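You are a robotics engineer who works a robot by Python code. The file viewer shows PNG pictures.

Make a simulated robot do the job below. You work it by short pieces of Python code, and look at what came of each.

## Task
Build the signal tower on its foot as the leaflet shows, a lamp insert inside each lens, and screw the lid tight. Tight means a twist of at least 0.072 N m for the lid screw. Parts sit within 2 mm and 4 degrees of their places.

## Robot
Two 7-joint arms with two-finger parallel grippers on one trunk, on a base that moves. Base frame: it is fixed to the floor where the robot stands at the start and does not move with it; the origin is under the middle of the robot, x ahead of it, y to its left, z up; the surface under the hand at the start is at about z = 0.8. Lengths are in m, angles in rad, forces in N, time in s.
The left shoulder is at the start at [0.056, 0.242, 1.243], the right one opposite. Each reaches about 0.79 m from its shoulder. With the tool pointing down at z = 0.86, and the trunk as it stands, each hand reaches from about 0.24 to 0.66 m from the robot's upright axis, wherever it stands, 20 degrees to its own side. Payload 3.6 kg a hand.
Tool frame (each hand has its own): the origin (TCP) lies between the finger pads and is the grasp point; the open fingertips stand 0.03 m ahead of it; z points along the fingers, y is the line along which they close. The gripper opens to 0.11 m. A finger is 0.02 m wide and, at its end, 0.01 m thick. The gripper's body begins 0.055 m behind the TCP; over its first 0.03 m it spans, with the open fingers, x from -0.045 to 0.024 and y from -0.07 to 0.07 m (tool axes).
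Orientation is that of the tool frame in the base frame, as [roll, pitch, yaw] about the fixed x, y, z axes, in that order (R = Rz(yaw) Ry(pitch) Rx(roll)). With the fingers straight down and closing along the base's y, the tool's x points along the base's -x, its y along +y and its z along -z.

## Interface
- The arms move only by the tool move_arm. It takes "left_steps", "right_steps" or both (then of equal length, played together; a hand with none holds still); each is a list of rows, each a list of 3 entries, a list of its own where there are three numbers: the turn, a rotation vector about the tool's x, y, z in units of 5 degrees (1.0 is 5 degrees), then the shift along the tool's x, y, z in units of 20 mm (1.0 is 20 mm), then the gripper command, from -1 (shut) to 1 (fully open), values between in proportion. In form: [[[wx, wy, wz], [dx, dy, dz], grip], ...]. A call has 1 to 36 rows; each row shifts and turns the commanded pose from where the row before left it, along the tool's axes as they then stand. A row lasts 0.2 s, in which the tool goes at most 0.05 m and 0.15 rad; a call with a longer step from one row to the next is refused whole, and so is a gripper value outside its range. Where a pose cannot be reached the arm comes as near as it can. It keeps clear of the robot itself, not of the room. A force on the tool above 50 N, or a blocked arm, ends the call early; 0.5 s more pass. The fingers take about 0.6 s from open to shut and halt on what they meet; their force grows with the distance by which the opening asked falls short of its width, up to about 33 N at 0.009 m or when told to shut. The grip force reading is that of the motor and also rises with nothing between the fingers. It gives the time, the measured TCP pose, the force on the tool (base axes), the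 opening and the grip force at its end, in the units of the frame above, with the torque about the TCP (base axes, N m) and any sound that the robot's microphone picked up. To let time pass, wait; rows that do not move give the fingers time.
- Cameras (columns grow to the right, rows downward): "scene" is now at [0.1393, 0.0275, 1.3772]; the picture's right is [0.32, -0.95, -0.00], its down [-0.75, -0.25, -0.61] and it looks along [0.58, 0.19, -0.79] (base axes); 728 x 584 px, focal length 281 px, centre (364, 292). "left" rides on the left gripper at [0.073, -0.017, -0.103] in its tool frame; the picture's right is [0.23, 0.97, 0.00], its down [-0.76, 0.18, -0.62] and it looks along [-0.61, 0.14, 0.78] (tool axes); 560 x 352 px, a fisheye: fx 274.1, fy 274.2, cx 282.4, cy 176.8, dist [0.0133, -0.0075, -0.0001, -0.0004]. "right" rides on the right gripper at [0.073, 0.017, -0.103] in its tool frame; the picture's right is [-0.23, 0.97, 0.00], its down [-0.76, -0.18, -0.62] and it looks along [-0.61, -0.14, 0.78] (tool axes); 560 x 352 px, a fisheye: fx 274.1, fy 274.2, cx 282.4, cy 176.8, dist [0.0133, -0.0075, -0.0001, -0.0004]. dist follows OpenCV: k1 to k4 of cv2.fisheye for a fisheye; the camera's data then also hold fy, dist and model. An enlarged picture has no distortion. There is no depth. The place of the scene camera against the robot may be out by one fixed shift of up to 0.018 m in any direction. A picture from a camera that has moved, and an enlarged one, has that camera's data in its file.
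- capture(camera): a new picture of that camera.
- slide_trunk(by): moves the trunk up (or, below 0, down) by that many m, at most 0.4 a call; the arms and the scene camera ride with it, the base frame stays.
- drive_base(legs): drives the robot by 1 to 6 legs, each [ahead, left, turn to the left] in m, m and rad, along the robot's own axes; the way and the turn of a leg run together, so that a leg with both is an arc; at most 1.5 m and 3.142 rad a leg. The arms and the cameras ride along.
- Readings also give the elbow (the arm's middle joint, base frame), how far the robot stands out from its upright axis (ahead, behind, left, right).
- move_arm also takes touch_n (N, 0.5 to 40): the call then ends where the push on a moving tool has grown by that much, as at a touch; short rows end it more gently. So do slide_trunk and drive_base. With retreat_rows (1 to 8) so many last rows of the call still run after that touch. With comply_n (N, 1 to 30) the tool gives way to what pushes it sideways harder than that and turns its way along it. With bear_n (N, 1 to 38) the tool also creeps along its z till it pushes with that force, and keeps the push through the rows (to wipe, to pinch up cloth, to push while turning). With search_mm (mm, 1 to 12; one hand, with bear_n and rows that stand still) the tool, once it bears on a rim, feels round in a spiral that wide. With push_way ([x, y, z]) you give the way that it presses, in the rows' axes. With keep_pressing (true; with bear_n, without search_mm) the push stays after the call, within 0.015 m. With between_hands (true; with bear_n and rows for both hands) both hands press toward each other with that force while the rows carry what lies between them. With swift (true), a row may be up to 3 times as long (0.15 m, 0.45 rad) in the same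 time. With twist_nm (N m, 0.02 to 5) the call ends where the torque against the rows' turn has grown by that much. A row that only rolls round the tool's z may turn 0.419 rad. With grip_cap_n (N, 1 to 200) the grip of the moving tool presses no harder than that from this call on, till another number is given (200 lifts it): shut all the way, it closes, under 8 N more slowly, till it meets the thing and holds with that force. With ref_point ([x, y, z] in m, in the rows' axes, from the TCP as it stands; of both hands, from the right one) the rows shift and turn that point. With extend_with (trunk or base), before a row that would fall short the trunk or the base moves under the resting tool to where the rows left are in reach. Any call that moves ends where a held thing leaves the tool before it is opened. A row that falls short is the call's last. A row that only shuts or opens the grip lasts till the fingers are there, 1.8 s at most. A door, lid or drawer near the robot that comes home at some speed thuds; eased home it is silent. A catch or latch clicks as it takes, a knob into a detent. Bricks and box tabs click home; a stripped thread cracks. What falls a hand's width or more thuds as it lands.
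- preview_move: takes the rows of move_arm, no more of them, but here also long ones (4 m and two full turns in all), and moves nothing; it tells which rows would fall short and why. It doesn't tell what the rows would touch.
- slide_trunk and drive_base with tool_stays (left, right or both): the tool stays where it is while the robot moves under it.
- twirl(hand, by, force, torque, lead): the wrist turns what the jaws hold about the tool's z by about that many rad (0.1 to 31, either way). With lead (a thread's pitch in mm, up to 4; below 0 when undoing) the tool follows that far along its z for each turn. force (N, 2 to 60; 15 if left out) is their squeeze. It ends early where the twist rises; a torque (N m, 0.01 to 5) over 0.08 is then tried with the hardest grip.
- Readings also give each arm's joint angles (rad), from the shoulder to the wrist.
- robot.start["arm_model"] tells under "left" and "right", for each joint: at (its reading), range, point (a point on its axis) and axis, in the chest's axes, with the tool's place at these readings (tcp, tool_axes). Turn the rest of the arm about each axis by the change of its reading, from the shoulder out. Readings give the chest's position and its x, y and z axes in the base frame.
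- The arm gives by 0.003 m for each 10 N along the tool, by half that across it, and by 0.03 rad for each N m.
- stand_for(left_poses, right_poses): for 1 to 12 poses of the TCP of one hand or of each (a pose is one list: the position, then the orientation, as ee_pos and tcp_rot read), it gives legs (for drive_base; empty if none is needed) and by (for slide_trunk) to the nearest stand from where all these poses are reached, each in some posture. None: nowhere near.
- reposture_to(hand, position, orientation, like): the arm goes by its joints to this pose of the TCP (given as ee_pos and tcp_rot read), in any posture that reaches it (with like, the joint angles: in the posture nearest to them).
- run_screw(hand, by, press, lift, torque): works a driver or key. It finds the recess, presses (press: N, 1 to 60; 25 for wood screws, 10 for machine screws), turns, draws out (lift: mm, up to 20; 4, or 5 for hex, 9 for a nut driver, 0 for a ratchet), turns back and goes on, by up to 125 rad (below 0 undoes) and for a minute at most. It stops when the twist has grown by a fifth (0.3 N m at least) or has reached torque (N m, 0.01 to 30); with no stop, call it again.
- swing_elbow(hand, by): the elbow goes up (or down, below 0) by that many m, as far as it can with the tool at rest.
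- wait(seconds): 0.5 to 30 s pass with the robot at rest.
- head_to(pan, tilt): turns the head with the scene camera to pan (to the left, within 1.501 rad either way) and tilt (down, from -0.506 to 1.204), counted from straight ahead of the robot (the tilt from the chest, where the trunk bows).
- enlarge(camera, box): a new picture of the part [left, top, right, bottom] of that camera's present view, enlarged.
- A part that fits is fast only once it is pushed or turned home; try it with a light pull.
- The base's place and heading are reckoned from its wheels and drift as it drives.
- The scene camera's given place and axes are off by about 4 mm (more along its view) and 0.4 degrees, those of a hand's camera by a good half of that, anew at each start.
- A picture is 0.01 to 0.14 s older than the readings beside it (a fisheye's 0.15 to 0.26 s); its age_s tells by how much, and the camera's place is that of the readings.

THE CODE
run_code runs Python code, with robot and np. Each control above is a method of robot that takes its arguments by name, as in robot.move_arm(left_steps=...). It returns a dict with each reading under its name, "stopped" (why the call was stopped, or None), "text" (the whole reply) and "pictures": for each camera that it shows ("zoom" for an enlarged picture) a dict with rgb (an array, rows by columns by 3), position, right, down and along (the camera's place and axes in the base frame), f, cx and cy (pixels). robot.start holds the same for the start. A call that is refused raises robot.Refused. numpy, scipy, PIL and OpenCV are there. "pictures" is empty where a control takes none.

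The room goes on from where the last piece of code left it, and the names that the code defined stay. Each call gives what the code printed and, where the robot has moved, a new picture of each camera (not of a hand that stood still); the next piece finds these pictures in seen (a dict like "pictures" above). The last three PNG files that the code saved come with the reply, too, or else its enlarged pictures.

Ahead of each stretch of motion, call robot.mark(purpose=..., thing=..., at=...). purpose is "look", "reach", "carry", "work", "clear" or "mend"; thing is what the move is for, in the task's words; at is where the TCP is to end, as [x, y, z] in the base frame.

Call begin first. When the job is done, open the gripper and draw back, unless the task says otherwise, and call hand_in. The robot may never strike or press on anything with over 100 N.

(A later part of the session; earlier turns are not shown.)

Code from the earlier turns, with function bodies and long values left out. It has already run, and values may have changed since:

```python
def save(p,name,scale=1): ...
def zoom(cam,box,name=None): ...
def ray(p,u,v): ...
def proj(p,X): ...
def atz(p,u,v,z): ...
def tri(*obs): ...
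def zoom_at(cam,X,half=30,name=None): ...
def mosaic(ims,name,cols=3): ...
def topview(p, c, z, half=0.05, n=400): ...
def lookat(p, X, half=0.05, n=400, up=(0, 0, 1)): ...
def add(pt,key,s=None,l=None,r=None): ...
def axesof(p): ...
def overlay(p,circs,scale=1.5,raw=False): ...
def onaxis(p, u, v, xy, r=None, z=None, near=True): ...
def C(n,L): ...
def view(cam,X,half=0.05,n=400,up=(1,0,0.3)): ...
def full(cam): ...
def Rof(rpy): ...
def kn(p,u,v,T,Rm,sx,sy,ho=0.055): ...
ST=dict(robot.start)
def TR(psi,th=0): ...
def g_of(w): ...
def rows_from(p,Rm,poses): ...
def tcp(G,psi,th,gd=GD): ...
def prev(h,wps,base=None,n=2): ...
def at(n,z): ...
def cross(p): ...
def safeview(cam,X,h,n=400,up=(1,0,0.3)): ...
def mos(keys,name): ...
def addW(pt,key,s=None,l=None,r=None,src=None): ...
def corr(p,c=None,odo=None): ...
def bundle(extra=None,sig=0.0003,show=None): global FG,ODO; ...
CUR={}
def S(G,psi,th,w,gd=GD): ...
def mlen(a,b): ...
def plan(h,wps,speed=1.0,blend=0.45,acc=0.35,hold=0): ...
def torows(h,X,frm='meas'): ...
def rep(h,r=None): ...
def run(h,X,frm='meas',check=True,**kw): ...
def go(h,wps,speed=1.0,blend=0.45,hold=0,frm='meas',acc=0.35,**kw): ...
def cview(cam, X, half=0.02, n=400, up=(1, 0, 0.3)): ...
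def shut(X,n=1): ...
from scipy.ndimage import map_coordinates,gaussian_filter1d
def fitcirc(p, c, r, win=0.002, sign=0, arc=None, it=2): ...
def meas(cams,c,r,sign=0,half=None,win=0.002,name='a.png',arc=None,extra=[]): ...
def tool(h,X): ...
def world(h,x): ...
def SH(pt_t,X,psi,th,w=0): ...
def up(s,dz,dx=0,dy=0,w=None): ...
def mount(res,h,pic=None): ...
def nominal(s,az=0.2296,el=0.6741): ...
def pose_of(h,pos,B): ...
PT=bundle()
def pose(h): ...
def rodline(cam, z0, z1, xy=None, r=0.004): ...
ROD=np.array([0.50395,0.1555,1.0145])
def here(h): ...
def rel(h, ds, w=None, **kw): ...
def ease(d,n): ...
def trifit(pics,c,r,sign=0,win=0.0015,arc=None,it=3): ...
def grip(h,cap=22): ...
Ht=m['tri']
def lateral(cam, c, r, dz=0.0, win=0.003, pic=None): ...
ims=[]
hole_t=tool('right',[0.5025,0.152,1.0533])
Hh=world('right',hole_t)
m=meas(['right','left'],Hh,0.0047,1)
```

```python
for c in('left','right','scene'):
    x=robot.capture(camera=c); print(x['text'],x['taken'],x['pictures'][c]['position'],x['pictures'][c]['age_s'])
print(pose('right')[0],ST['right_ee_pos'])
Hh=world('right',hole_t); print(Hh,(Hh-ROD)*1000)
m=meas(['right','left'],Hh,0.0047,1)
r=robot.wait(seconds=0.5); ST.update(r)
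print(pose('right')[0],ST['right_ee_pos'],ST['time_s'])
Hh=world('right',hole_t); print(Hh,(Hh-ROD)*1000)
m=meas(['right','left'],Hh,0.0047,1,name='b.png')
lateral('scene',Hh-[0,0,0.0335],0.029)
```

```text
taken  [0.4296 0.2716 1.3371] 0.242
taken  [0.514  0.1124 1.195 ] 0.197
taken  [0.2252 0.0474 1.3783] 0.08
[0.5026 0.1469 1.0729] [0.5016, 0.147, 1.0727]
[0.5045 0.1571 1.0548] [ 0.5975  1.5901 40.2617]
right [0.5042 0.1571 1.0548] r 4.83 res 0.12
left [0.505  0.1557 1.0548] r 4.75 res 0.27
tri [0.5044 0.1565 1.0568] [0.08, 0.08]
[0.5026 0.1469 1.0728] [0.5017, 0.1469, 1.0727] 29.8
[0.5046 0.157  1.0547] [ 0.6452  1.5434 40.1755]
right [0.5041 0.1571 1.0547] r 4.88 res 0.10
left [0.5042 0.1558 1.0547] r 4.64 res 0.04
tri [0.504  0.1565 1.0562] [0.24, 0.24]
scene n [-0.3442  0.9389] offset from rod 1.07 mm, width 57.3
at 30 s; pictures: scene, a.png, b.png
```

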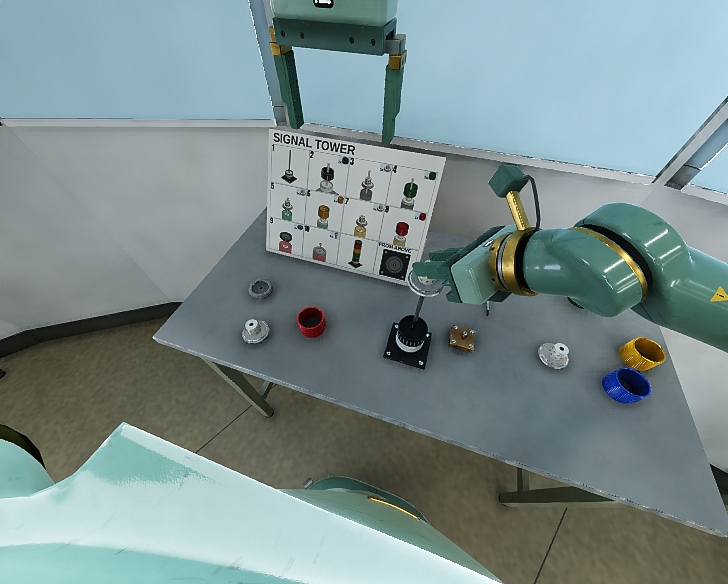

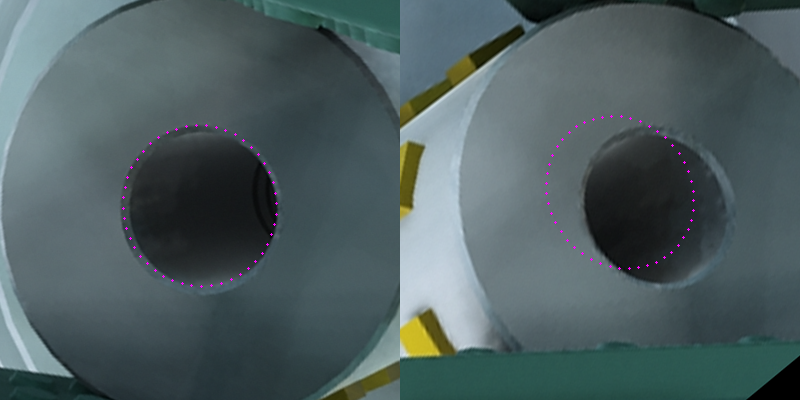

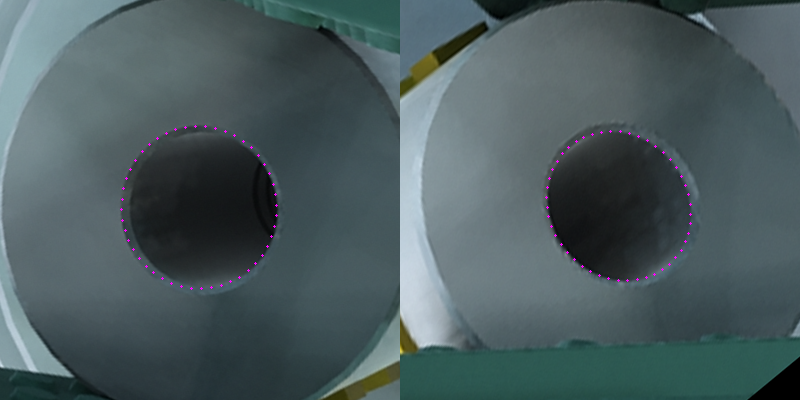

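```python
hole_t=tool('right',[0.504,0.1565,1.0558])
robot.mark(purpose='carry',thing='first lamp insert',at=[0.5026,0.146,0.933])
r=rel('right',[[0,-0.0006,-0.0005],[0,0,-0.001],[0,0,-0.0015],[0,0,-0.002],[0,0,-0.002],[0,0,-0.003],[0,0,-0.004],[0,0,-0.005],[0,0,-0.005]],touch_n=3)
print(world('right',hole_t))
```

```text
right t 32.0 pos [0.5025 0.1468 1.0503] err mm [-0.1  0.5  1.5] rot err [ 0.     0.004 -0.001] F [-1.0, -0.7, -1.0] T [-0.06, 0.08, 0.0] w 0.0253 16.6 q [1.248, 0.579, -1.367, 2.143, -2.635, 1.129, 0.279] chest [0.139, -0.0163, 1.2471]
stopped: None {"right joints allow a turn about the tool's z of": [3.142, -4.363]}
[0.5038 0.1564 1.0333]
at 32 s; pictures: scene, right
```

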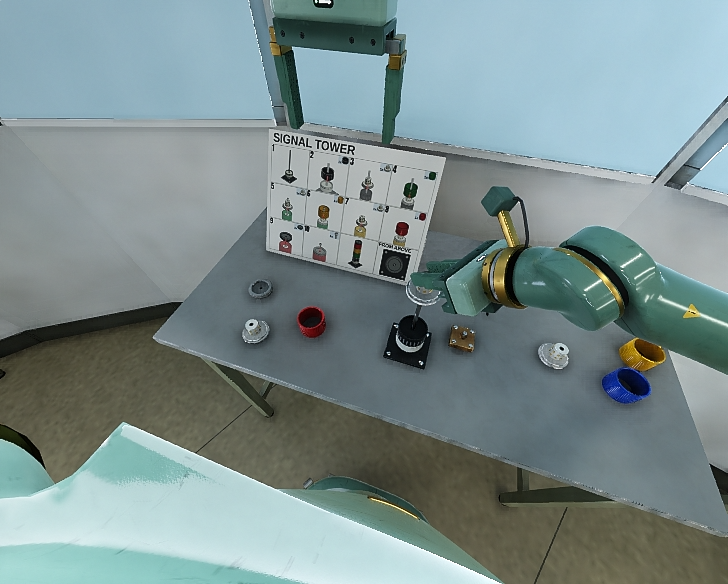

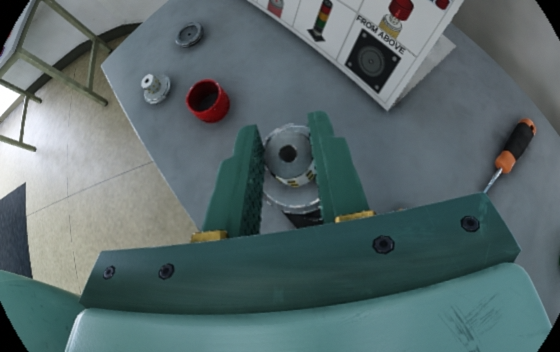

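```python
def seat(h,pt_t,zseat,touch=6,n=8,gap=0.010,k=0.7):
    Hh=world(h,pt_t)
    if Hh[2]-zseat>gap+0.004:
        r=rel(h,ease(np.r_[np.clip(ROD[:2]-Hh[:2],-0.0015,0.0015)*k,zseat+gap-Hh[2]],n)); Hh=world(h,pt_t); print(Hh)
        if r['stopped'] or np.linalg.norm(ST[h+'_wrist_force'])>8: return r
    d=np.r_[np.clip(ROD[:2]-Hh[:2],-0.001,0.001)*k,-0.002]
    r=rel(h,[d]+[[0,0,-0.002]]*int((Hh[2]-zseat+0.008)/0.002),touch_n=touch); print(world(h,pt_t)); return r
r=seat('right',hole_t,0.9155)
mosaic([cview(c,[ROD[0],ROD[1],0.89],0.05,600,(0,0,1)) for c in('scene','left')],'b.png')
```

```text
right t 34.7 pos [0.5022 0.1466 0.945 ] err mm [-0.4  0.4  2.5] rot err [0.005 0.005 0.   ] F [0.7, 0.7, -1.2] T [0.0, 0.02, 0.02] w 0.0251 20.0 q [1.025, 0.569, -1.443, 1.991, -2.787, 0.901, 0.291] chest [0.14, -0.0157, 1.2456]
stopped: None {"right joints allow a turn about the tool's z of": [3.316, -3.665]}
[0.5035 0.1563 0.928 ]
right t 36.9 pos [0.5024 0.1447 0.9324] err mm [-0.1 -1.4  9.4] rot err [0.004 0.006 0.   ] F [1.5, 0.5, 0.1] T [0.03, -0.04, -0.01] w 0.0251 19.3 q [0.998, 0.564, -1.443, 1.967, -2.796, 0.876, 0.284] chest [0.14, -0.0158, 1.2455]
stopped: stopped in row 8 (right hand): the force on the tool changed by as much as was asked; the commanded pose now lies on the row's line, as far along as the tool got {"right joints allow a turn about the tool's z of": [3.316, -3.665], 'stopped in row 8 (right hand)': "the force on the tool changed by as much as was asked; the commanded pose now lies on the row's line, as far along as the tool got"}
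[0.5037 0.1543 0.9154]
at 37 s; pictures: scene, right, b.png
```

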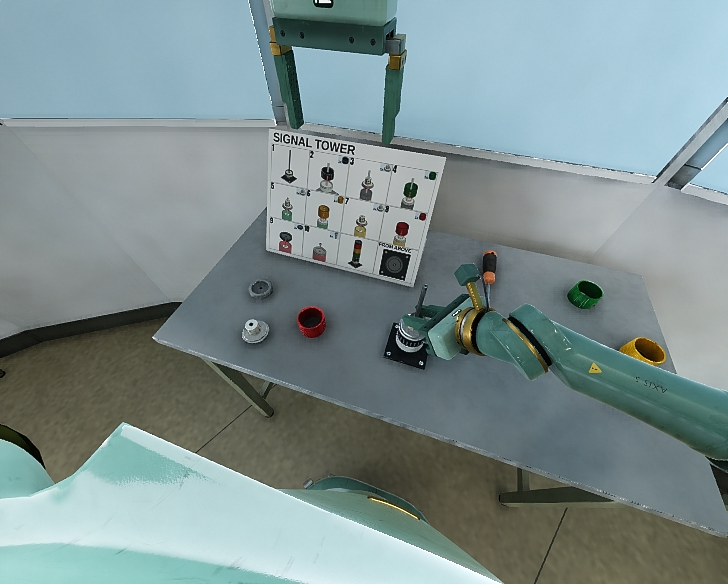

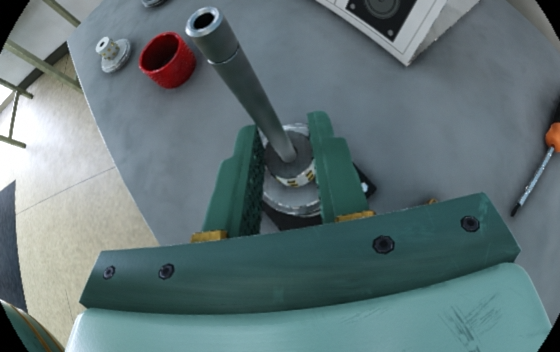

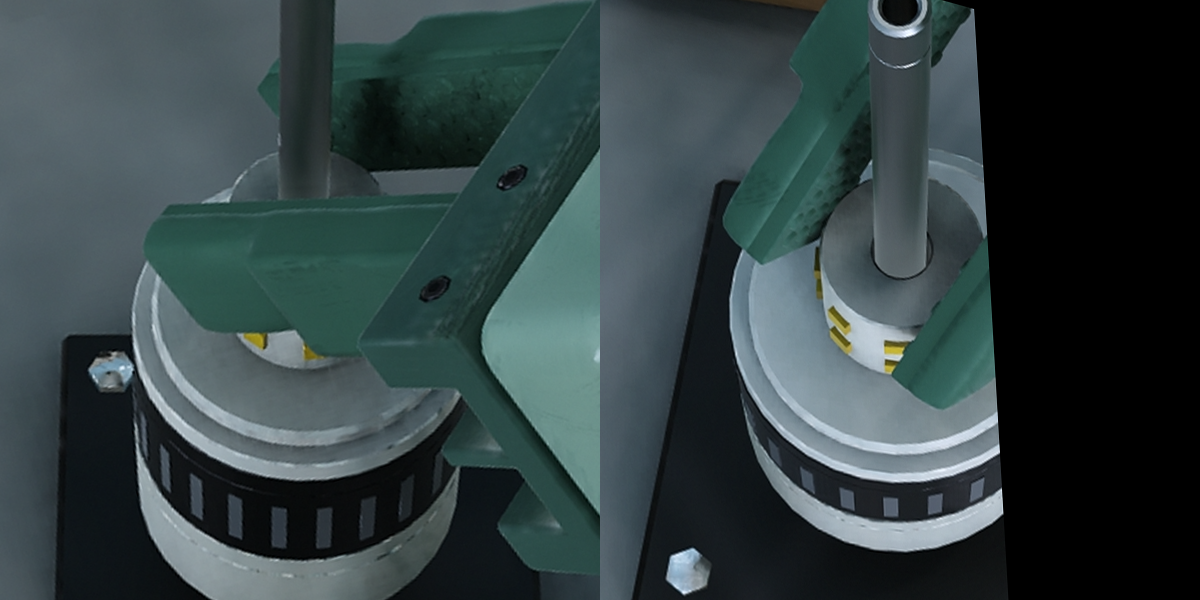

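```python
RC=cview('right',ROD,0.007); print(fitcirc(RC,ROD-[0,0,0.0004],0.0023,0.001,1)); mosaic([overlay(RC,[(*ROD,0.0035)],1)],'c.png')
robot.mark(purpose='clear',thing='first lamp insert',at=list(map(float,CUR['right'][:3]+[0,-0.05,0.01])))
r=rel('right',[[0,0,0]],w=0.045)
g1=S(at('green',0.829),10,52,0.082)
robot.mark(purpose='reach',thing='green lens',at=list(map(float,g1[:3])))
r=go('right',[up(CUR['right'],0.012,-0.01,-0.065),up(g1,0.07,-0.02,-0.003),g1],hold=3)
m=meas(['right','scene'],PT['green'],0.029,0,win=0.0015); print(tool('right',m['right']))
mosaic([cview(c,[ROD[0],ROD[1],0.89],0.05,600,(0,0,1)) for c in('scene','left')],'b.png')
```

```text
(array([0.5037, 0.1556, 1.0141]), np.float64(0.002312317021902206), 1.9400292980523452e-05)
right t 37.5 pos [0.5027 0.1449 0.9321] err mm [ 0.3  0.2 -0.3] rot err [ 0.004  0.005 -0.   ] F [0.3, -0.7, -0.3] T [0.02, 0.03, 0.02] w 0.0449 0.1 q [0.998, 0.564, -1.443, 1.965, -2.794, 0.874, 0.284] chest [0.1399, -0.0158, 1.2456]
stopped: None {'left_mean force': [0.04, 0.17, 0.01], 'right_mean force': [0.09, 0.01, -0.26], "right joints allow a turn about the tool's z of": [3.316, -3.665]}
PREVIEW right hand would fall short: row 6, 7, 8, 9, 10, 11, 12, 13 (row 6: joint 5 at its end (1 is at the shoulder); short by 0.026 m and 0.087 rad; another posture of the arm reaches the last pose; with extend_with the robot looks for a place from which the rows are in reach)
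Traceback (most recent call last):
  File "code39", line 7, in <module>
    r=go('right',[up(CUR['right'],0.012,-0.01,-0.065),up(g1,0.07,-0.02,-0.003),g1],hold=3)
  File "code18", line 38, in go
    def go(h,wps,speed=1.0,blend=0.45,hold=0,frm='meas',acc=0.35,**kw): return run(h,plan(h,wps,speed,blend,acc,hold),frm,**kw)
                                                                               ~~~^^^^^^^^^^^^^^^^^^^^^^^^^^^^^^^^^^^^^^^^^^^^^
  File "code18", line 36, in run
    if 'every row is in reach' not in t: print('PREVIEW',t); raise RuntimeError('not in reach')
                                                             ^^^^^^^^^^^^^^^^^^^^^^^^^^^^^^^^^^
RuntimeError: not in reach
at 38 s; pictures: scene, right, c.png
```

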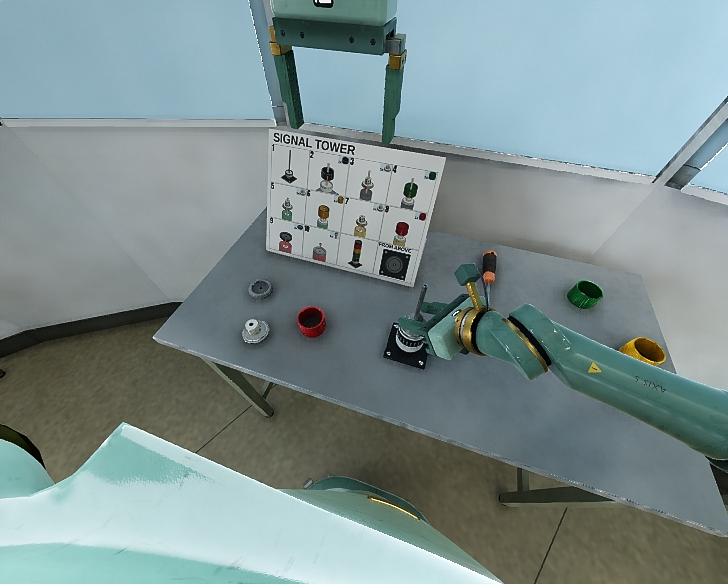

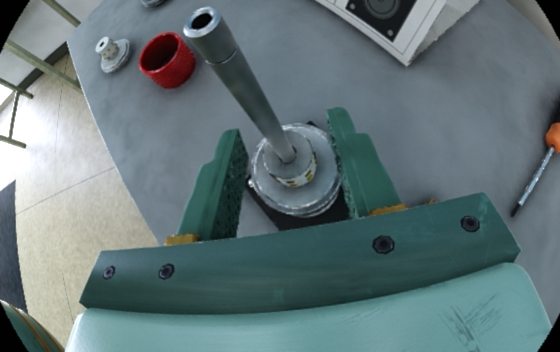

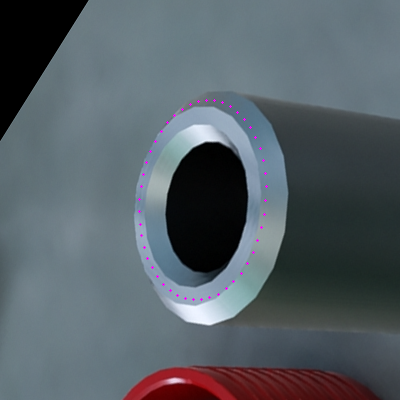

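```python
def ok(h,X):
    if len(X)>36: X=X[np.round(np.linspace(0,len(X)-1,36)).astype(int)]
    t=robot.preview_move(**{h+'_steps':torows(h,X)})['text']; return t[:200]
def chain(h,*segs):
    c=CUR[h].copy(); out=[]
    for w in segs: X=plan(h,w); out.append(X); CUR[h]=X[-1].copy()
    CUR[h]=c; return np.vstack(out)
back=up(CUR['right'],0.012,-0.01,-0.065)
for psi,th,thm in[(10,52,75),(10,62,75),(15,62,None),(25,60,None),(10,55,85),(35,62,None)]:
    g1=S(at('green',0.829),psi,th,0.082); w=[back]+([S([0.68,0.02,0.95],50,thm,0.07)] if thm else [])+[up(g1,0.07,-0.02,-0.003),g1]
    print(psi,th,thm,ok('right',chain('right',w)))
```

```text
10 52 75 right hand would fall short: row 9, 10, 11, 12, 13 (row 9: joint 5 at its end (1 is at the shoulder); short by 0.025 m and 0.087 rad; another posture of the arm reaches the last pose; with extend_with
10 62 75 right hand would fall short: row 10, 11, 12, 13 (row 10: joint 5 at its end (1 is at the shoulder); short by 0.033 m and 0.105 rad; another posture of the arm reaches the last pose; with extend_with t
15 62 None right hand would fall short: row 7, 8, 9, 10, 11, 12 (row 7: joint 5 at its end (1 is at the shoulder); short by 0.019 m and 0.052 rad; another posture of the arm reaches the last pose; with extend_wi
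25 60 None every row is in reach
10 55 85 right hand would fall short: row 11, 12, 13, 14 (row 11: joint 5 at its end (1 is at the shoulder); short by 0.023 m and 0.087 rad; another posture of the arm reaches the last pose; with extend_with t
35 62 None every row is in reach
at 38 s; pictures: scene
```

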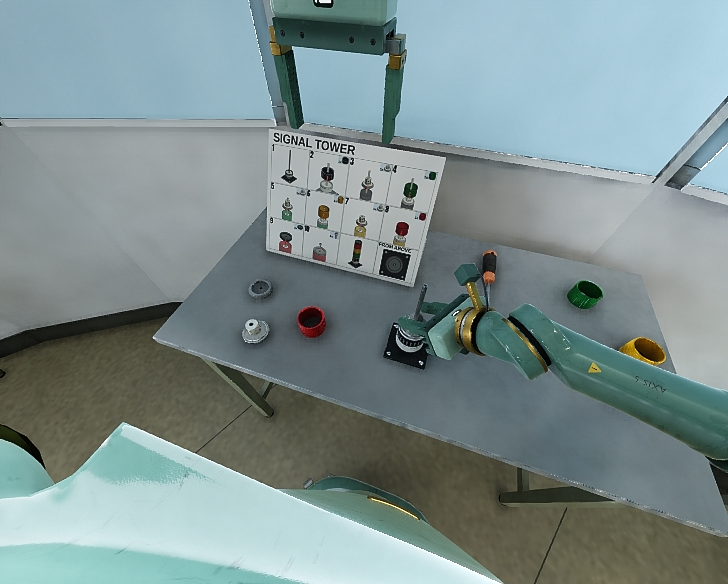

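```python
for psi,th in[(35,52),(42,52),(35,56)]:
    g1=S(at('green',0.829),psi,th,0.082); w=[back,up(g1,0.07,-0.02,-0.012),g1]
    hv=S(at('rod',1.075),80,th,0); w2=[up(g1,0.08),up(hv,0,0.06,-0.08),hv,S(at('rod',0.91),80,th,0)]
    print(psi,th,ok('right',chain('right',w)),'|',ok('right',chain('right',w,w2)))
```

```text
35 52 every row is in reach | every row is in reach
42 52 every row is in reach | every row is in reach
35 56 every row is in reach | every row is in reach
at 38 s; pictures: scene
```

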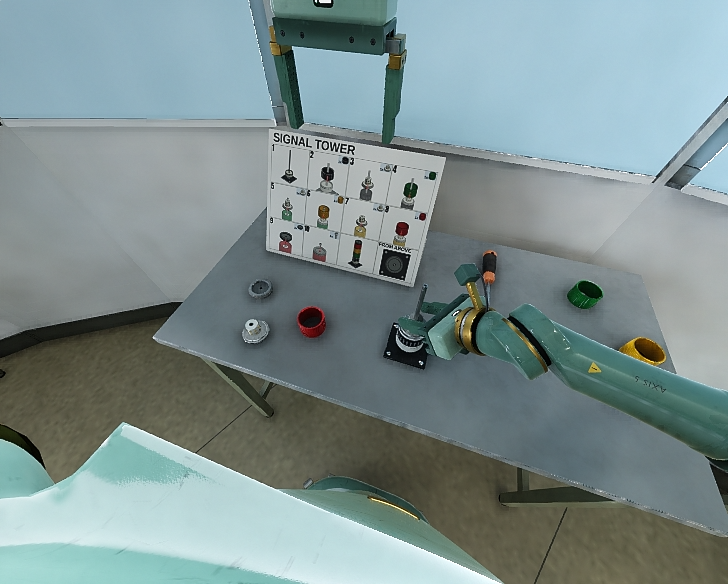

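```python
g1=S(at('green',0.827),38,52,0.082)
robot.mark(purpose='reach',thing='green lens',at=list(map(float,g1[:3])))
r=go('right',[back,up(g1,0.07,-0.015,-0.01),g1],hold=3)
m=meas(['right','scene'],PT['green'],0.029,0,win=0.0015); print(tool('right',m['right']))
mosaic([cview(c,[ROD[0],ROD[1],0.89],0.05,600,(0,0,1)) for c in('scene','left')],'b.png')
```

```text
right t 41.2 pos [ 0.8743 -0.1079  0.8374] err mm [0.6 0.9 0.6] rot err [-0.003 -0.003 -0.005] F [0.5, 0.4, -1.0] T [-0.02, -0.03, 0.02] w 0.0813 0.0 q [1.011, 0.543, -1.161, 0.628, -1.391, 0.365, -0.864] chest [0.1393, -0.0164, 1.2478]
stopped: None {'left_mean force': [-0.06, -0.13, -0.11], 'right_mean force': [0.28, -0.1, 0.11], "right joints allow a turn about the tool's z of": [5.236, -2.094]}
right [ 0.8827 -0.1008  0.8419] r 28.26 res 0.20
scene [ 0.8844 -0.1014  0.8419] r 29.01 res 0.14
tri [ 0.8825 -0.1011  0.8433] [0.19, 0.19]
[ 0.0103 -0.0005  0.006 ]
at 41 s; pictures: scene, right, a.png, b.png
```

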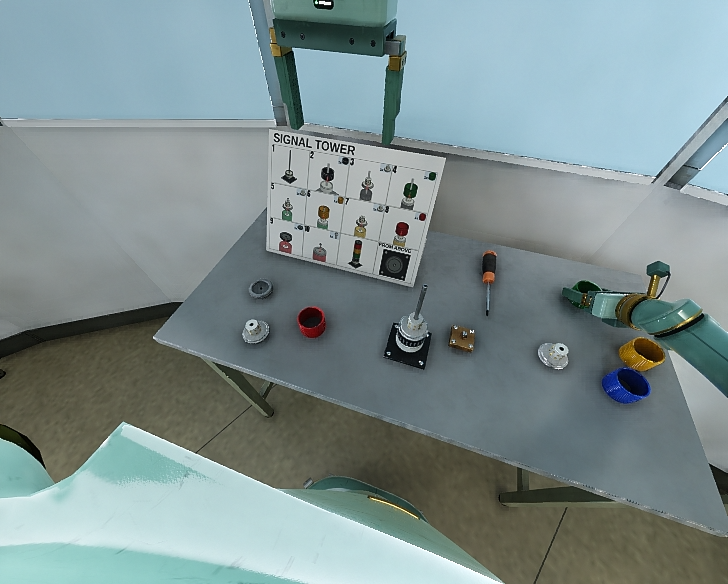

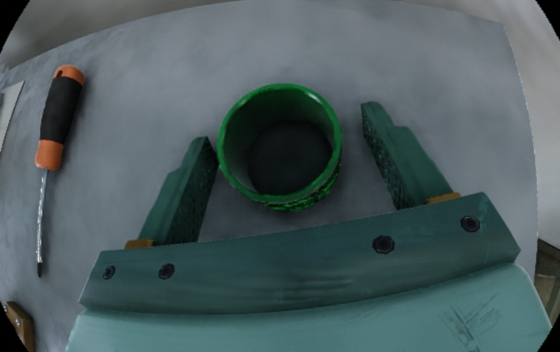

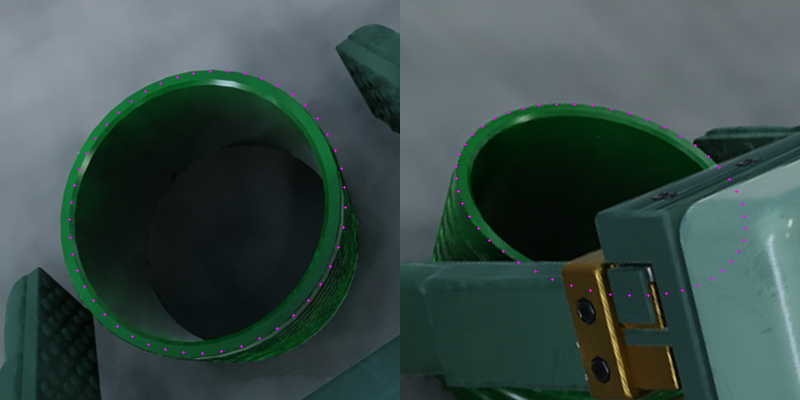

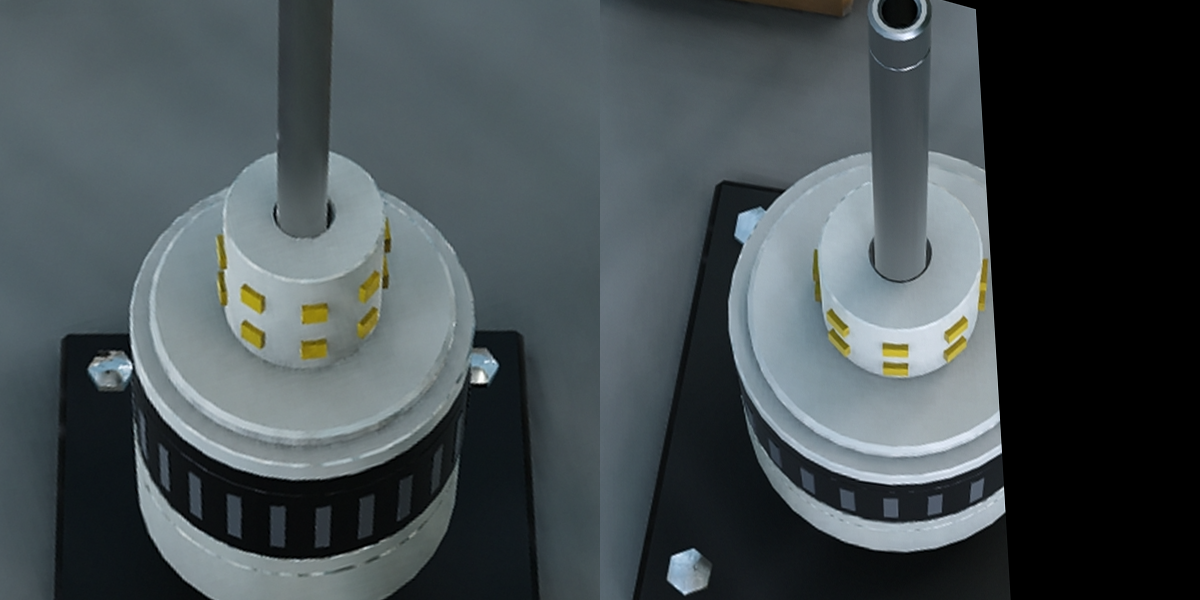

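```python
r=grip('right',28)
m=meas(['right'],[0.8827,-0.1008,0.8415],0.0258,1,win=0.002,name='c.png'); rim_t=tool('right',m['right']); up_t=pose('right')[1].T@[0,0,1]; print(rim_t,up_t)
assert 0.052<ST['right_grip_width']<0.062
hov=SH(rim_t,[ROD[0],ROD[1],1.085],80,52); low=SH(rim_t,[ROD[0],ROD[1],0.948],80,52)
robot.mark(purpose='carry',thing='green lens',at=[float(hov[0]),float(hov[1]),0.92])
r=go('right',[up(CUR['right'],0.09),up(hov,0,0.09,-0.07),hov,low],hold=3)
Hh=world('right',rim_t); print(Hh,'axis',pose('right')[1]@up_t)
m=meas(['right','scene','left'],Hh,0.0258,1)
print(tool('right',m['right']))
mosaic([cview(c,[ROD[0],ROD[1],0.91],0.05,600,(0,0,1)) for c in('scene','left')],'b.png')
```

```text
right t 42.4 pos [ 0.8744 -0.1076  0.8376] err mm [0.1 0.4 0.2] rot err [-0.003 -0.002 -0.004] F [-0.5, 0.2, -0.4] T [-0.02, 0.02, 0.01] w 0.0569 25.6 q [1.012, 0.543, -1.161, 0.627, -1.393, 0.367, -0.862] chest [0.1393, -0.0164, 1.2478]
stopped: None {'left_mean force': [-0.3, -0.21, 0.15], 'right_mean force': [0.24, 0.18, -0.07], "right joints allow a turn about the tool's z of": [5.236, -2.094]}
right [ 0.8829 -0.101   0.8415] r 26.24 res 0.12
[ 0.0097 -0.      0.006 ] [ 0.7878  0.0034 -0.6159]
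right t 46.7 pos [0.5019 0.1405 0.9448] err mm [-0.2 -4.4  0.7] rot err [ 0.005 -0.001  0.009] F [0.4, -0.9, -1.5] T [0.02, -0.01, 0.02] w 0.0569 25.1 q [1.148, 0.602, -1.606, 2.009, -2.84, 0.771, 0.496] chest [0.1397, -0.0157, 1.2465]
stopped: None {'left_mean force': [0.14, 0.17, 0.15], 'right_mean force': [0.16, 0.0, -0.08], "right joints allow a turn about the tool's z of": [3.316, -3.491]}
[0.5037 0.1511 0.9488] axis [ 0.002  -0.0057  1.    ]
right [0.5035 0.1525 0.9488] r 26.49 res 0.14
scene [0.5039 0.1518 0.9488] r 26.79 res 0.09
left [0.5048 0.1528 0.9488] r 25.16 res 0.17
tri [0.5042 0.1524 0.9485] [0.7, 0.52, 0.78]
[ 0.0105 -0.0004  0.0071]
at 47 s; pictures: scene, right, c.png, a.png, b.png
```

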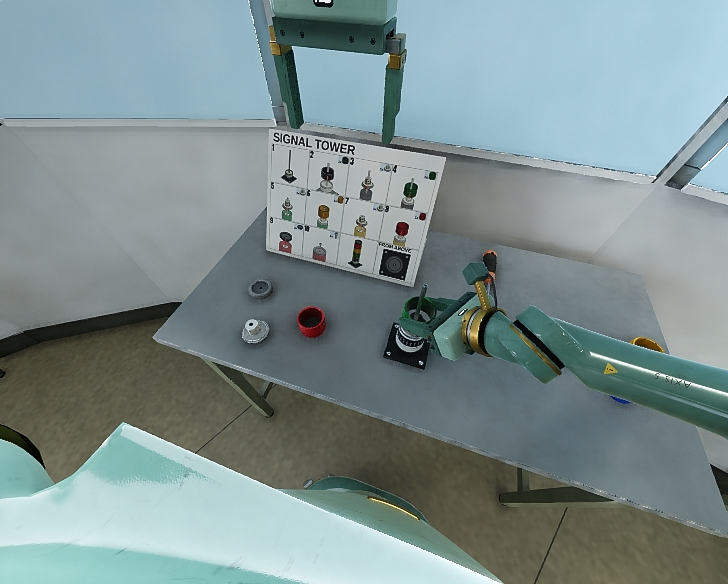

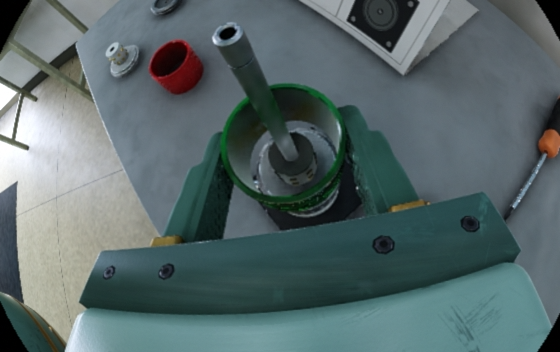

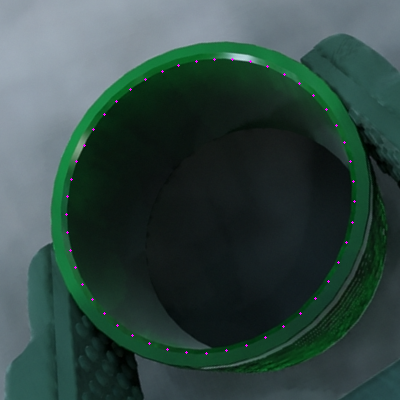

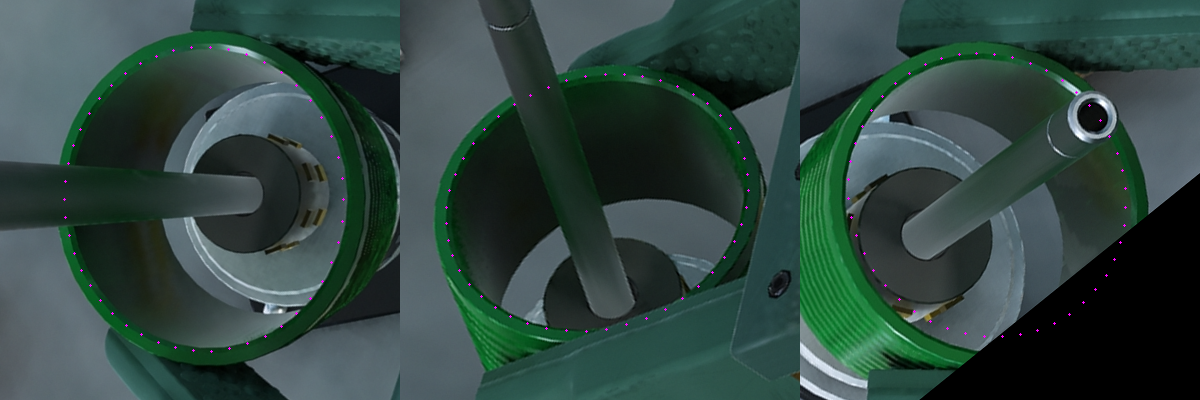

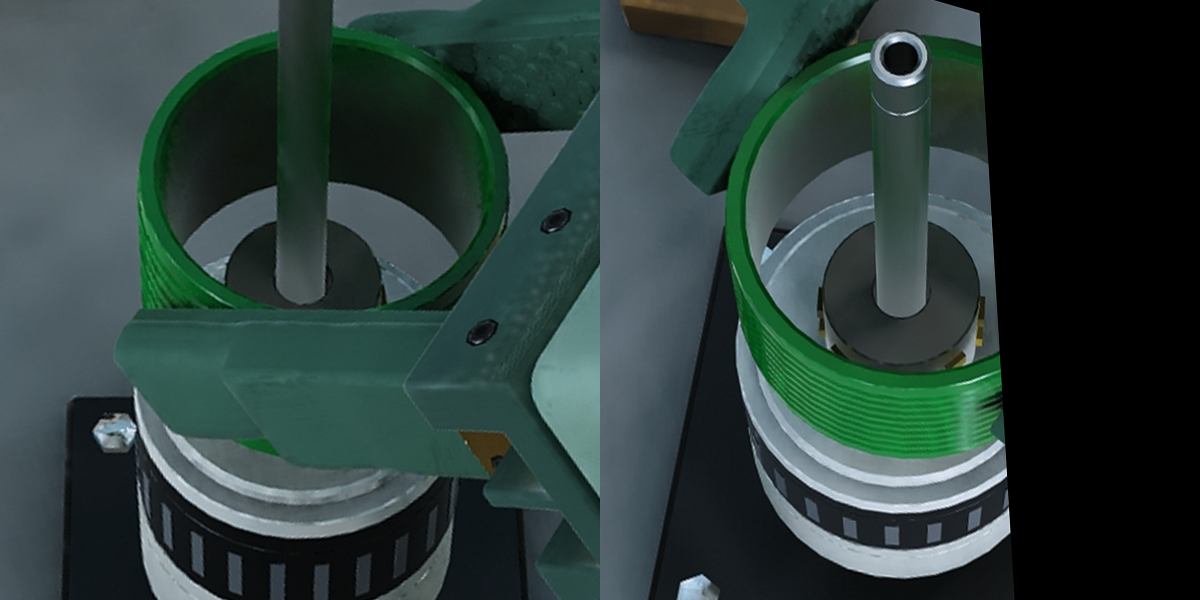

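```python
def centre(c,r,cams=('scene','right'),win=0.002):
    N=[lateral(cam,c,r,win=win) for cam in cams]
    d=np.linalg.lstsq(np.array([n for n,o in N]),np.array([o for n,o in N]),rcond=None)[0]; print('offset from rod mm',d*1000); return ROD[:2]+d
c=centre([0.5037,0.1519,0.9475],0.029)
rodline('scene',0.975,1.0); rodline('right',0.935,0.96)
lateral('scene',[*ROD[:2],0.9145],0.013)
```

```text
scene n [-0.33   0.944] offset from rod -3.51 mm, width 58.0
right n [-0.9881 -0.1541] offset from rod 0.69 mm, width 59.0
offset from rod mm [-0.1081 -3.7556]
scene normal [-0.3404  0.9403] [[-0.05 -0.1  -0.05 -0.07 -0.05 -0.03 -0.87]
 [ 8.1   8.2   7.9   7.95  8.    7.95  6.25]]
right normal [-0.9903 -0.1392] [[ 0.05 -0.05  0.03  0.    0.   -0.02 -0.02]
 [ 8.1  12.8   8.05  8.1   8.1   8.15  8.15]]
scene n [-0.3404  0.9403] offset from rod -0.86 mm, width 26.4
at 47 s; pictures: 678_zoom.png, 682_zoom.png, 686_zoom.png
```

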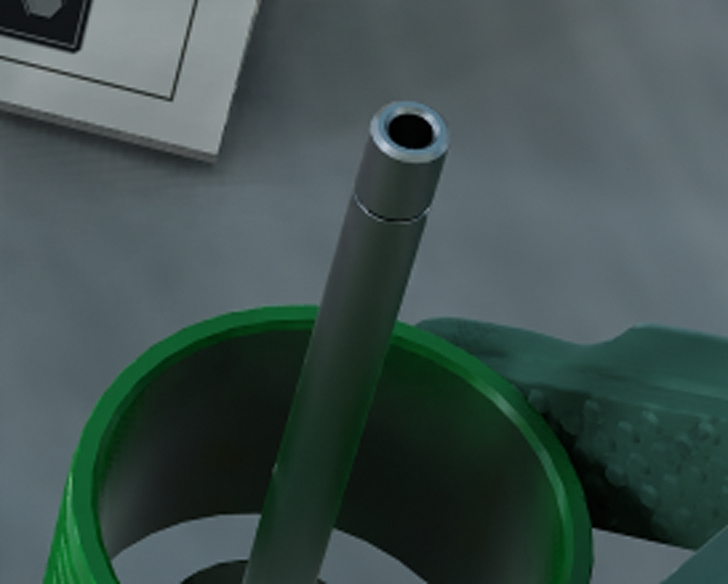

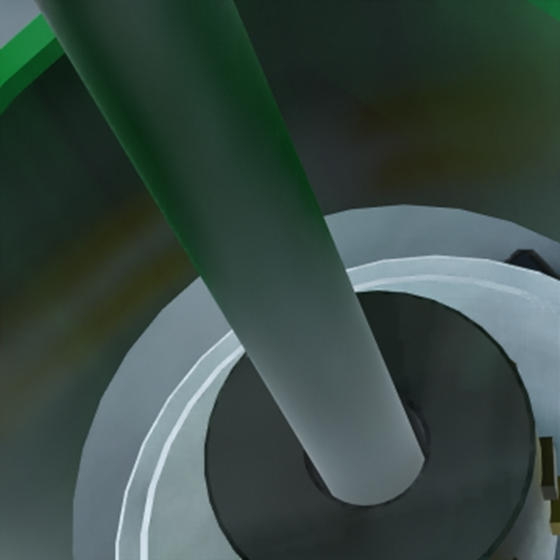

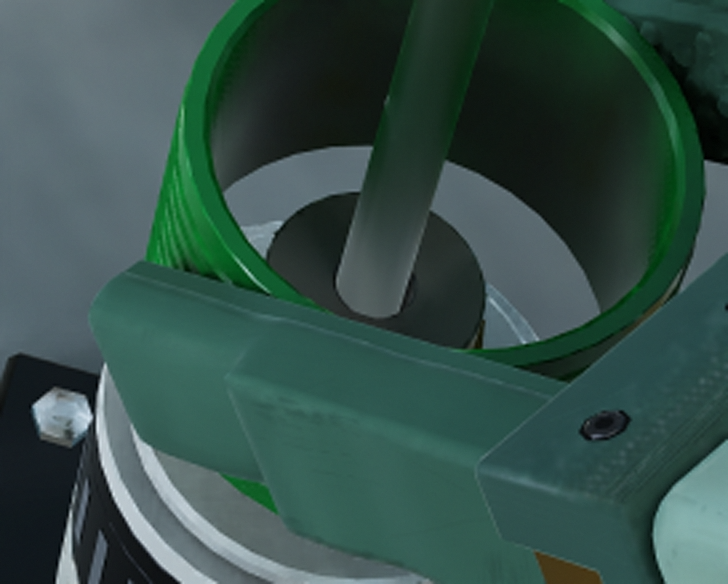

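```python
rim_t=tool('right',[c[0],c[1],0.9488])
r=rel('right',ease([0.0001,0.003,-0.014],3)); print(world('right',rim_t))
r=seat('right',rim_t,0.9235,gap=0.012,k=0.6)
mosaic([cview(c,[ROD[0],ROD[1],0.90],0.05,600,(0,0,1)) for c in('scene','left')],'b.png')
```

```text
right t 47.6 pos [0.5014 0.144  0.9318] err mm [-0.6  0.5  0.9] rot err [ 0.005 -0.001  0.01 ] F [-0.2, 0.0, -0.5] T [0.0, -0.03, -0.02] w 0.0569 25.2 q [1.117, 0.581, -1.604, 1.969, -2.857, 0.749, 0.494] chest [0.1397, -0.0157, 1.2465]
stopped: None {"right joints allow a turn about the tool's z of": [3.491, -3.491]}
[0.5033 0.1552 0.9357]
right t 49.8 pos [0.5013 0.1452 0.9208] err mm [-0.5  1.  11. ] rot err [ 0.006 -0.003  0.009] F [-0.3, -0.9, 1.2] T [-0.02, -0.04, -0.03] w 0.0569 25.1 q [1.042, 0.576, -1.545, 1.944, -2.852, 0.752, 0.421] chest [0.1397, -0.0159, 1.2455]
stopped: stopped in row 8 (right hand): the force on the tool changed by as much as was asked; the commanded pose now lies on the row's line, as far along as the tool got {"right joints allow a turn about the tool's z of": [3.491, -3.491], 'stopped in row 8 (right hand)': "the force on the tool changed by as much as was asked; the commanded pose now lies on the row's line, as far along as the tool got"}
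[0.5033 0.1564 0.9248]
at 50 s; pictures: scene, right, b.png
```

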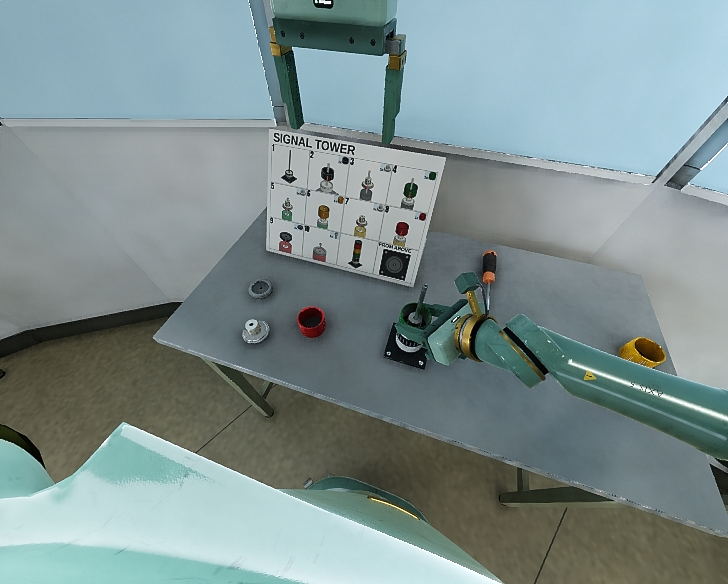

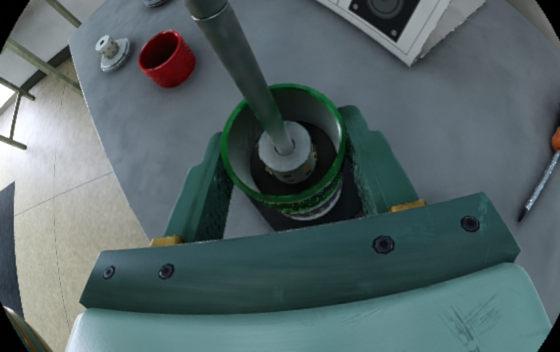

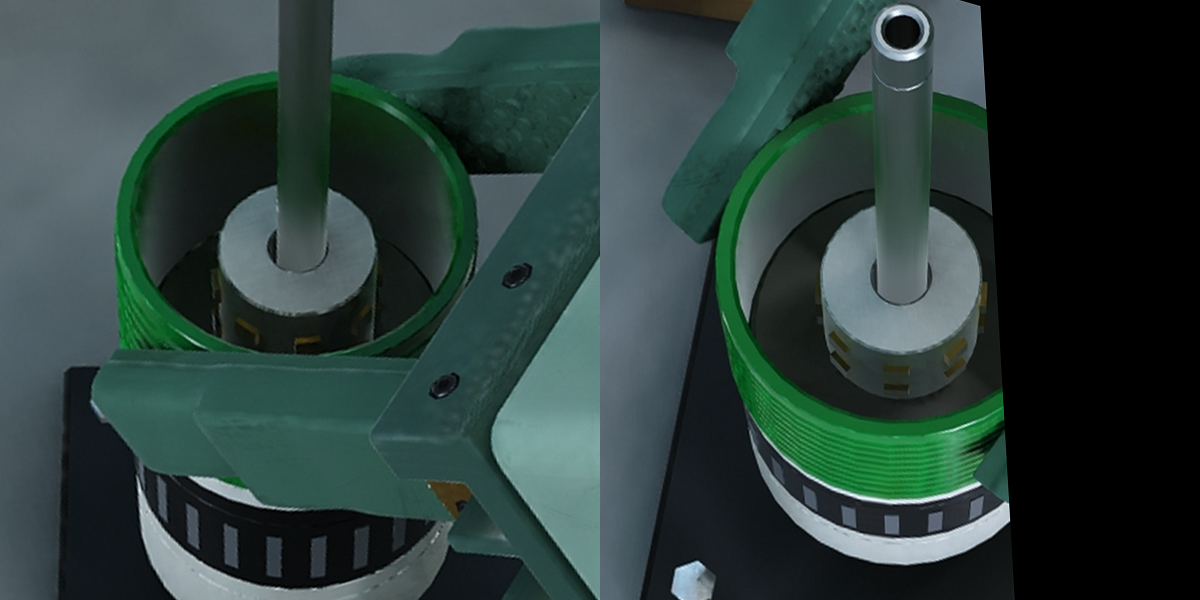

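```python
robot.mark(purpose='clear',thing='green lens',at=list(map(float,CUR['right'][:3]+[0,-0.05,0.01])))
r=rel('right',[[0,0,0]],w=0.076)
g1=S(at('ins2',0.834),60,38,0.05)
robot.mark(purpose='reach',thing='second lamp insert',at=list(map(float,g1[:3])))
r=go('right',[up(CUR['right'],0.02,-0.012,-0.075),up(g1,0.06,-0.005,-0.005,w=0.055),g1],hold=3)
m=meas(['right','scene'],PT['ins2'],0.0046,1); print(tool('right',m['right']))
def tower(z,zs,name='b.png',half=0.06):
    mosaic([overlay(cview(c,[ROD[0],ROD[1],z],half,700,(0,0,1)),[(*ROD[:2],k,0.029) for k in zs],1) for c in('scene','left')],name)
tower(0.895,[0.9245])
```

```text
right t 50.4 pos [0.5013 0.1449 0.9206] err mm [-0.1 -0.4 -0.2] rot err [ 0.006 -0.002  0.009] F [0.7, -0.5, -1.1] T [0.02, 0.01, 0.06] w 0.0761 0.1 q [1.042, 0.578, -1.545, 1.944, -2.852, 0.752, 0.421] chest [0.1398, -0.0158, 1.2455]
stopped: None {'left_mean force': [-0.04, 0.14, -0.06], 'right_mean force': [0.34, -0.08, 0.75], "right joints allow a turn about the tool's z of": [3.491, -3.491]}
right t 53.5 pos [ 0.6735 -0.1061  0.8473] err mm [-2.7 -0.1  0.6] rot err [-0.005  0.002 -0.004] F [0.2, -0.3, 0.2] T [0.02, -0.01, -0.01] w 0.0493 0.1 q [1.011, 1.044, -1.501, 1.67, -2.168, 0.532, -0.058] chest [0.1389, -0.0166, 1.2481]
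stopped: None {'left_mean force': [0.17, 0.38, 0.06], 'right_mean force': [0.14, 0.22, -0.04], "right joints allow a turn about the tool's z of": [4.014, -4.189]}
right [ 0.6795 -0.0956  0.8421] r 4.56 res 0.02
scene [ 0.6812 -0.0978  0.8421] r 4.55 res 0.04
tri [ 0.6793 -0.0966  0.8446] [0.59, 0.59]
[ 0.0064 -0.0002  0.0115]
at 54 s; pictures: scene, right, a.png, b.png
```

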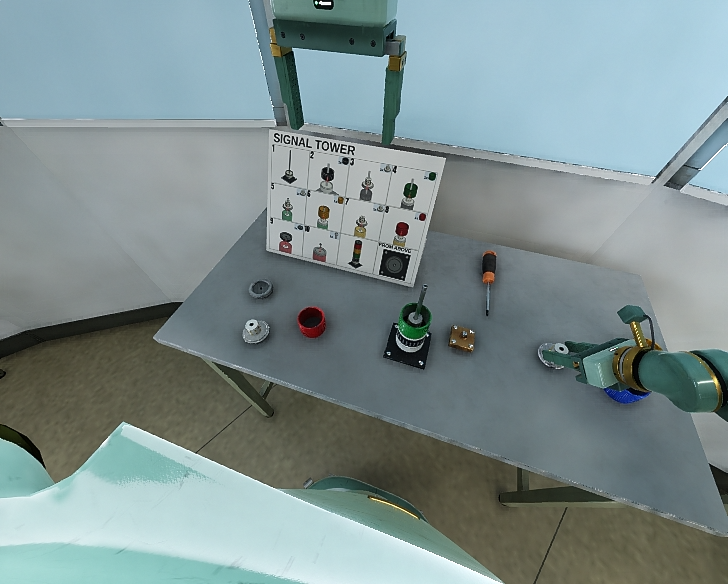

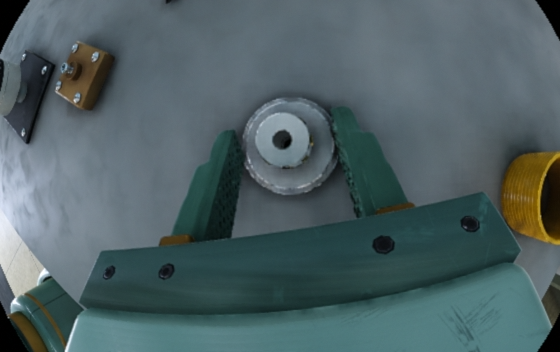

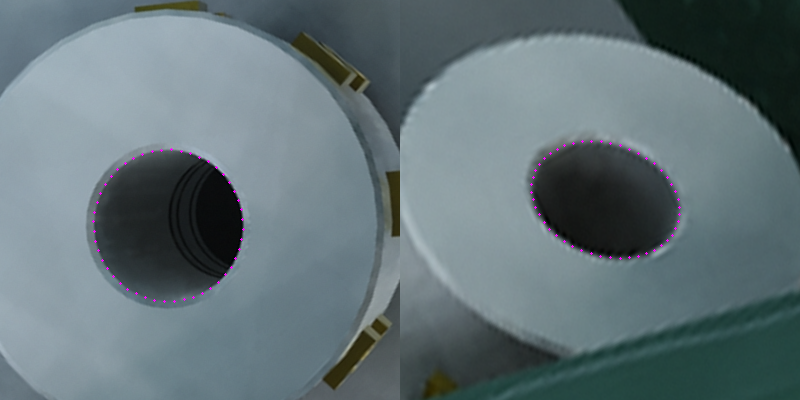

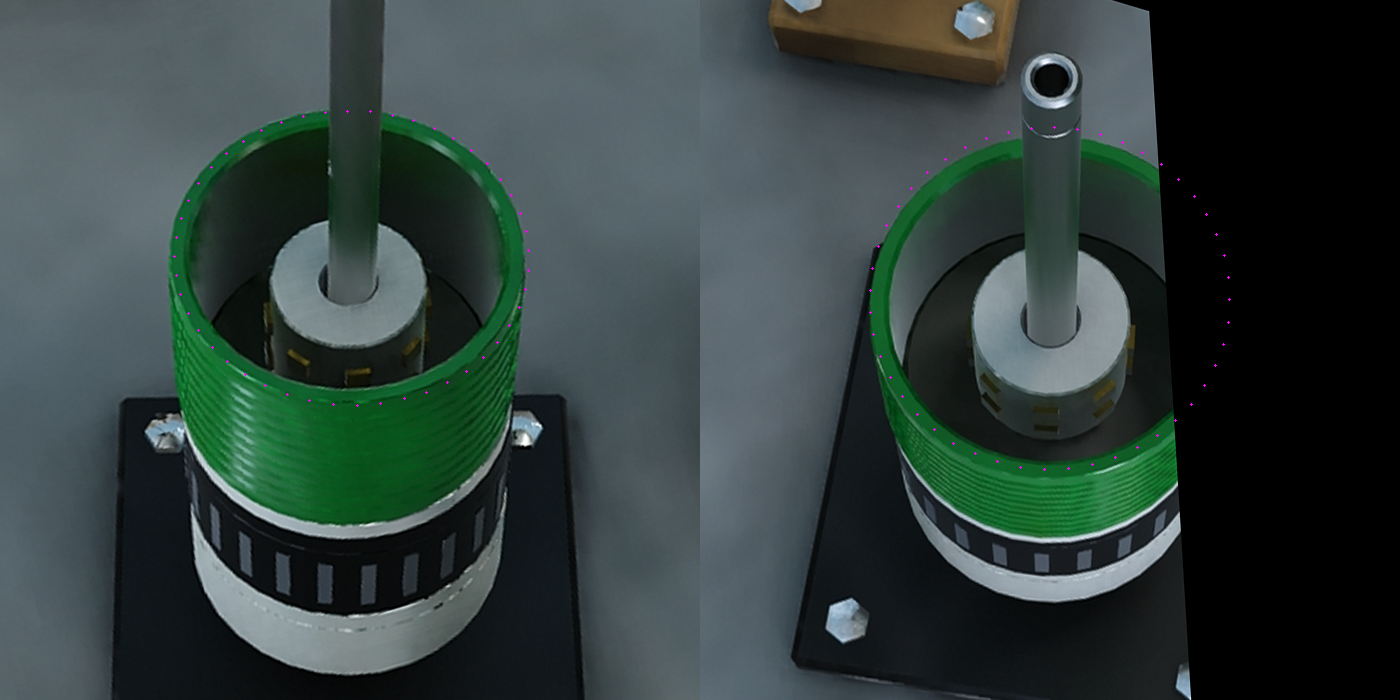

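```python
r=grip('right',28)
m=meas(['right'],m['right'],0.00455,1,name='c.png'); hole_t=tool('right',m['right']); up_t=pose('right')[1].T@[0,0,1]; print(hole_t,up_t)
assert 0.021<ST['right_grip_width']<0.03
hov=SH(hole_t,[ROD[0],ROD[1],1.072],85,38)
robot.mark(purpose='carry',thing='second lamp insert',at=[float(hov[0]),float(hov[1]),0.965])
r=go('right',[up(CUR['right'],0.08),up(hov,0.014,0.06,-0.08),up(hov,0.01),hov],hold=3)
Hh=world('right',hole_t); print(Hh,'axis',pose('right')[1]@up_t)
m=meas(['right','scene','left'],Hh,0.00455,1)
print(tool('right',m['right']))
mosaic([cview(c,ROD+[0,0,0.025],0.05,600,(0,0,1)) for c in('scene','left')],'b.png')
```

```text
right t 54.7 pos [ 0.6732 -0.1071  0.8485] err mm [-0.3 -1.   1.2] rot err [-0.005  0.004 -0.006] F [0.5, -0.5, -0.3] T [0.0, 0.0, -0.01] w 0.0252 25.2 q [1.011, 1.044, -1.501, 1.672, -2.168, 0.536, -0.056] chest [0.1389, -0.0166, 1.2481]
stopped: None {'left_mean force': [0.13, -0.21, 0.17], 'right_mean force': [-0.04, 0.15, -0.05], "right joints allow a turn about the tool's z of": [4.014, -4.189]}
right [ 0.6793 -0.0967  0.8421] r 4.59 res 0.02
[ 0.0057 -0.      0.0125] [ 0.6109 -0.0006 -0.7917]
right t 58.0 pos [0.5023 0.1448 1.0766] err mm [-0.7  1.4 -1.7] rot err [-0.003 -0.004  0.   ] F [1.1, 0.2, -0.4] T [0.02, -0.03, 0.02] w 0.0252 25.5 q [1.545, 0.525, -1.496, 2.058, -2.29, 1.215, 0.147] chest [0.1389, -0.0163, 1.2477]
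stopped: None {'left_mean force': [0.05, -0.49, 0.17], 'right_mean force': [0.03, 0.04, 0.02], "right joints allow a turn about the tool's z of": [3.491, -4.887]}
[0.5033 0.1568 1.0703] axis [-0.0046 -0.003   1.    ]
right [0.5033 0.1568 1.0703] r 4.60 res 0.03
scene [0.5037 0.1563 1.0703] r 4.68 res 0.14
left [0.5036 0.1571 1.0703] r 4.57 res 0.02
tri [0.5036 0.1567 1.0701] [0.31, 0.44, 0.31]
[ 0.0057 -0.      0.0124]
at 58 s; pictures: scene, right, c.png, a.png, b.png
```

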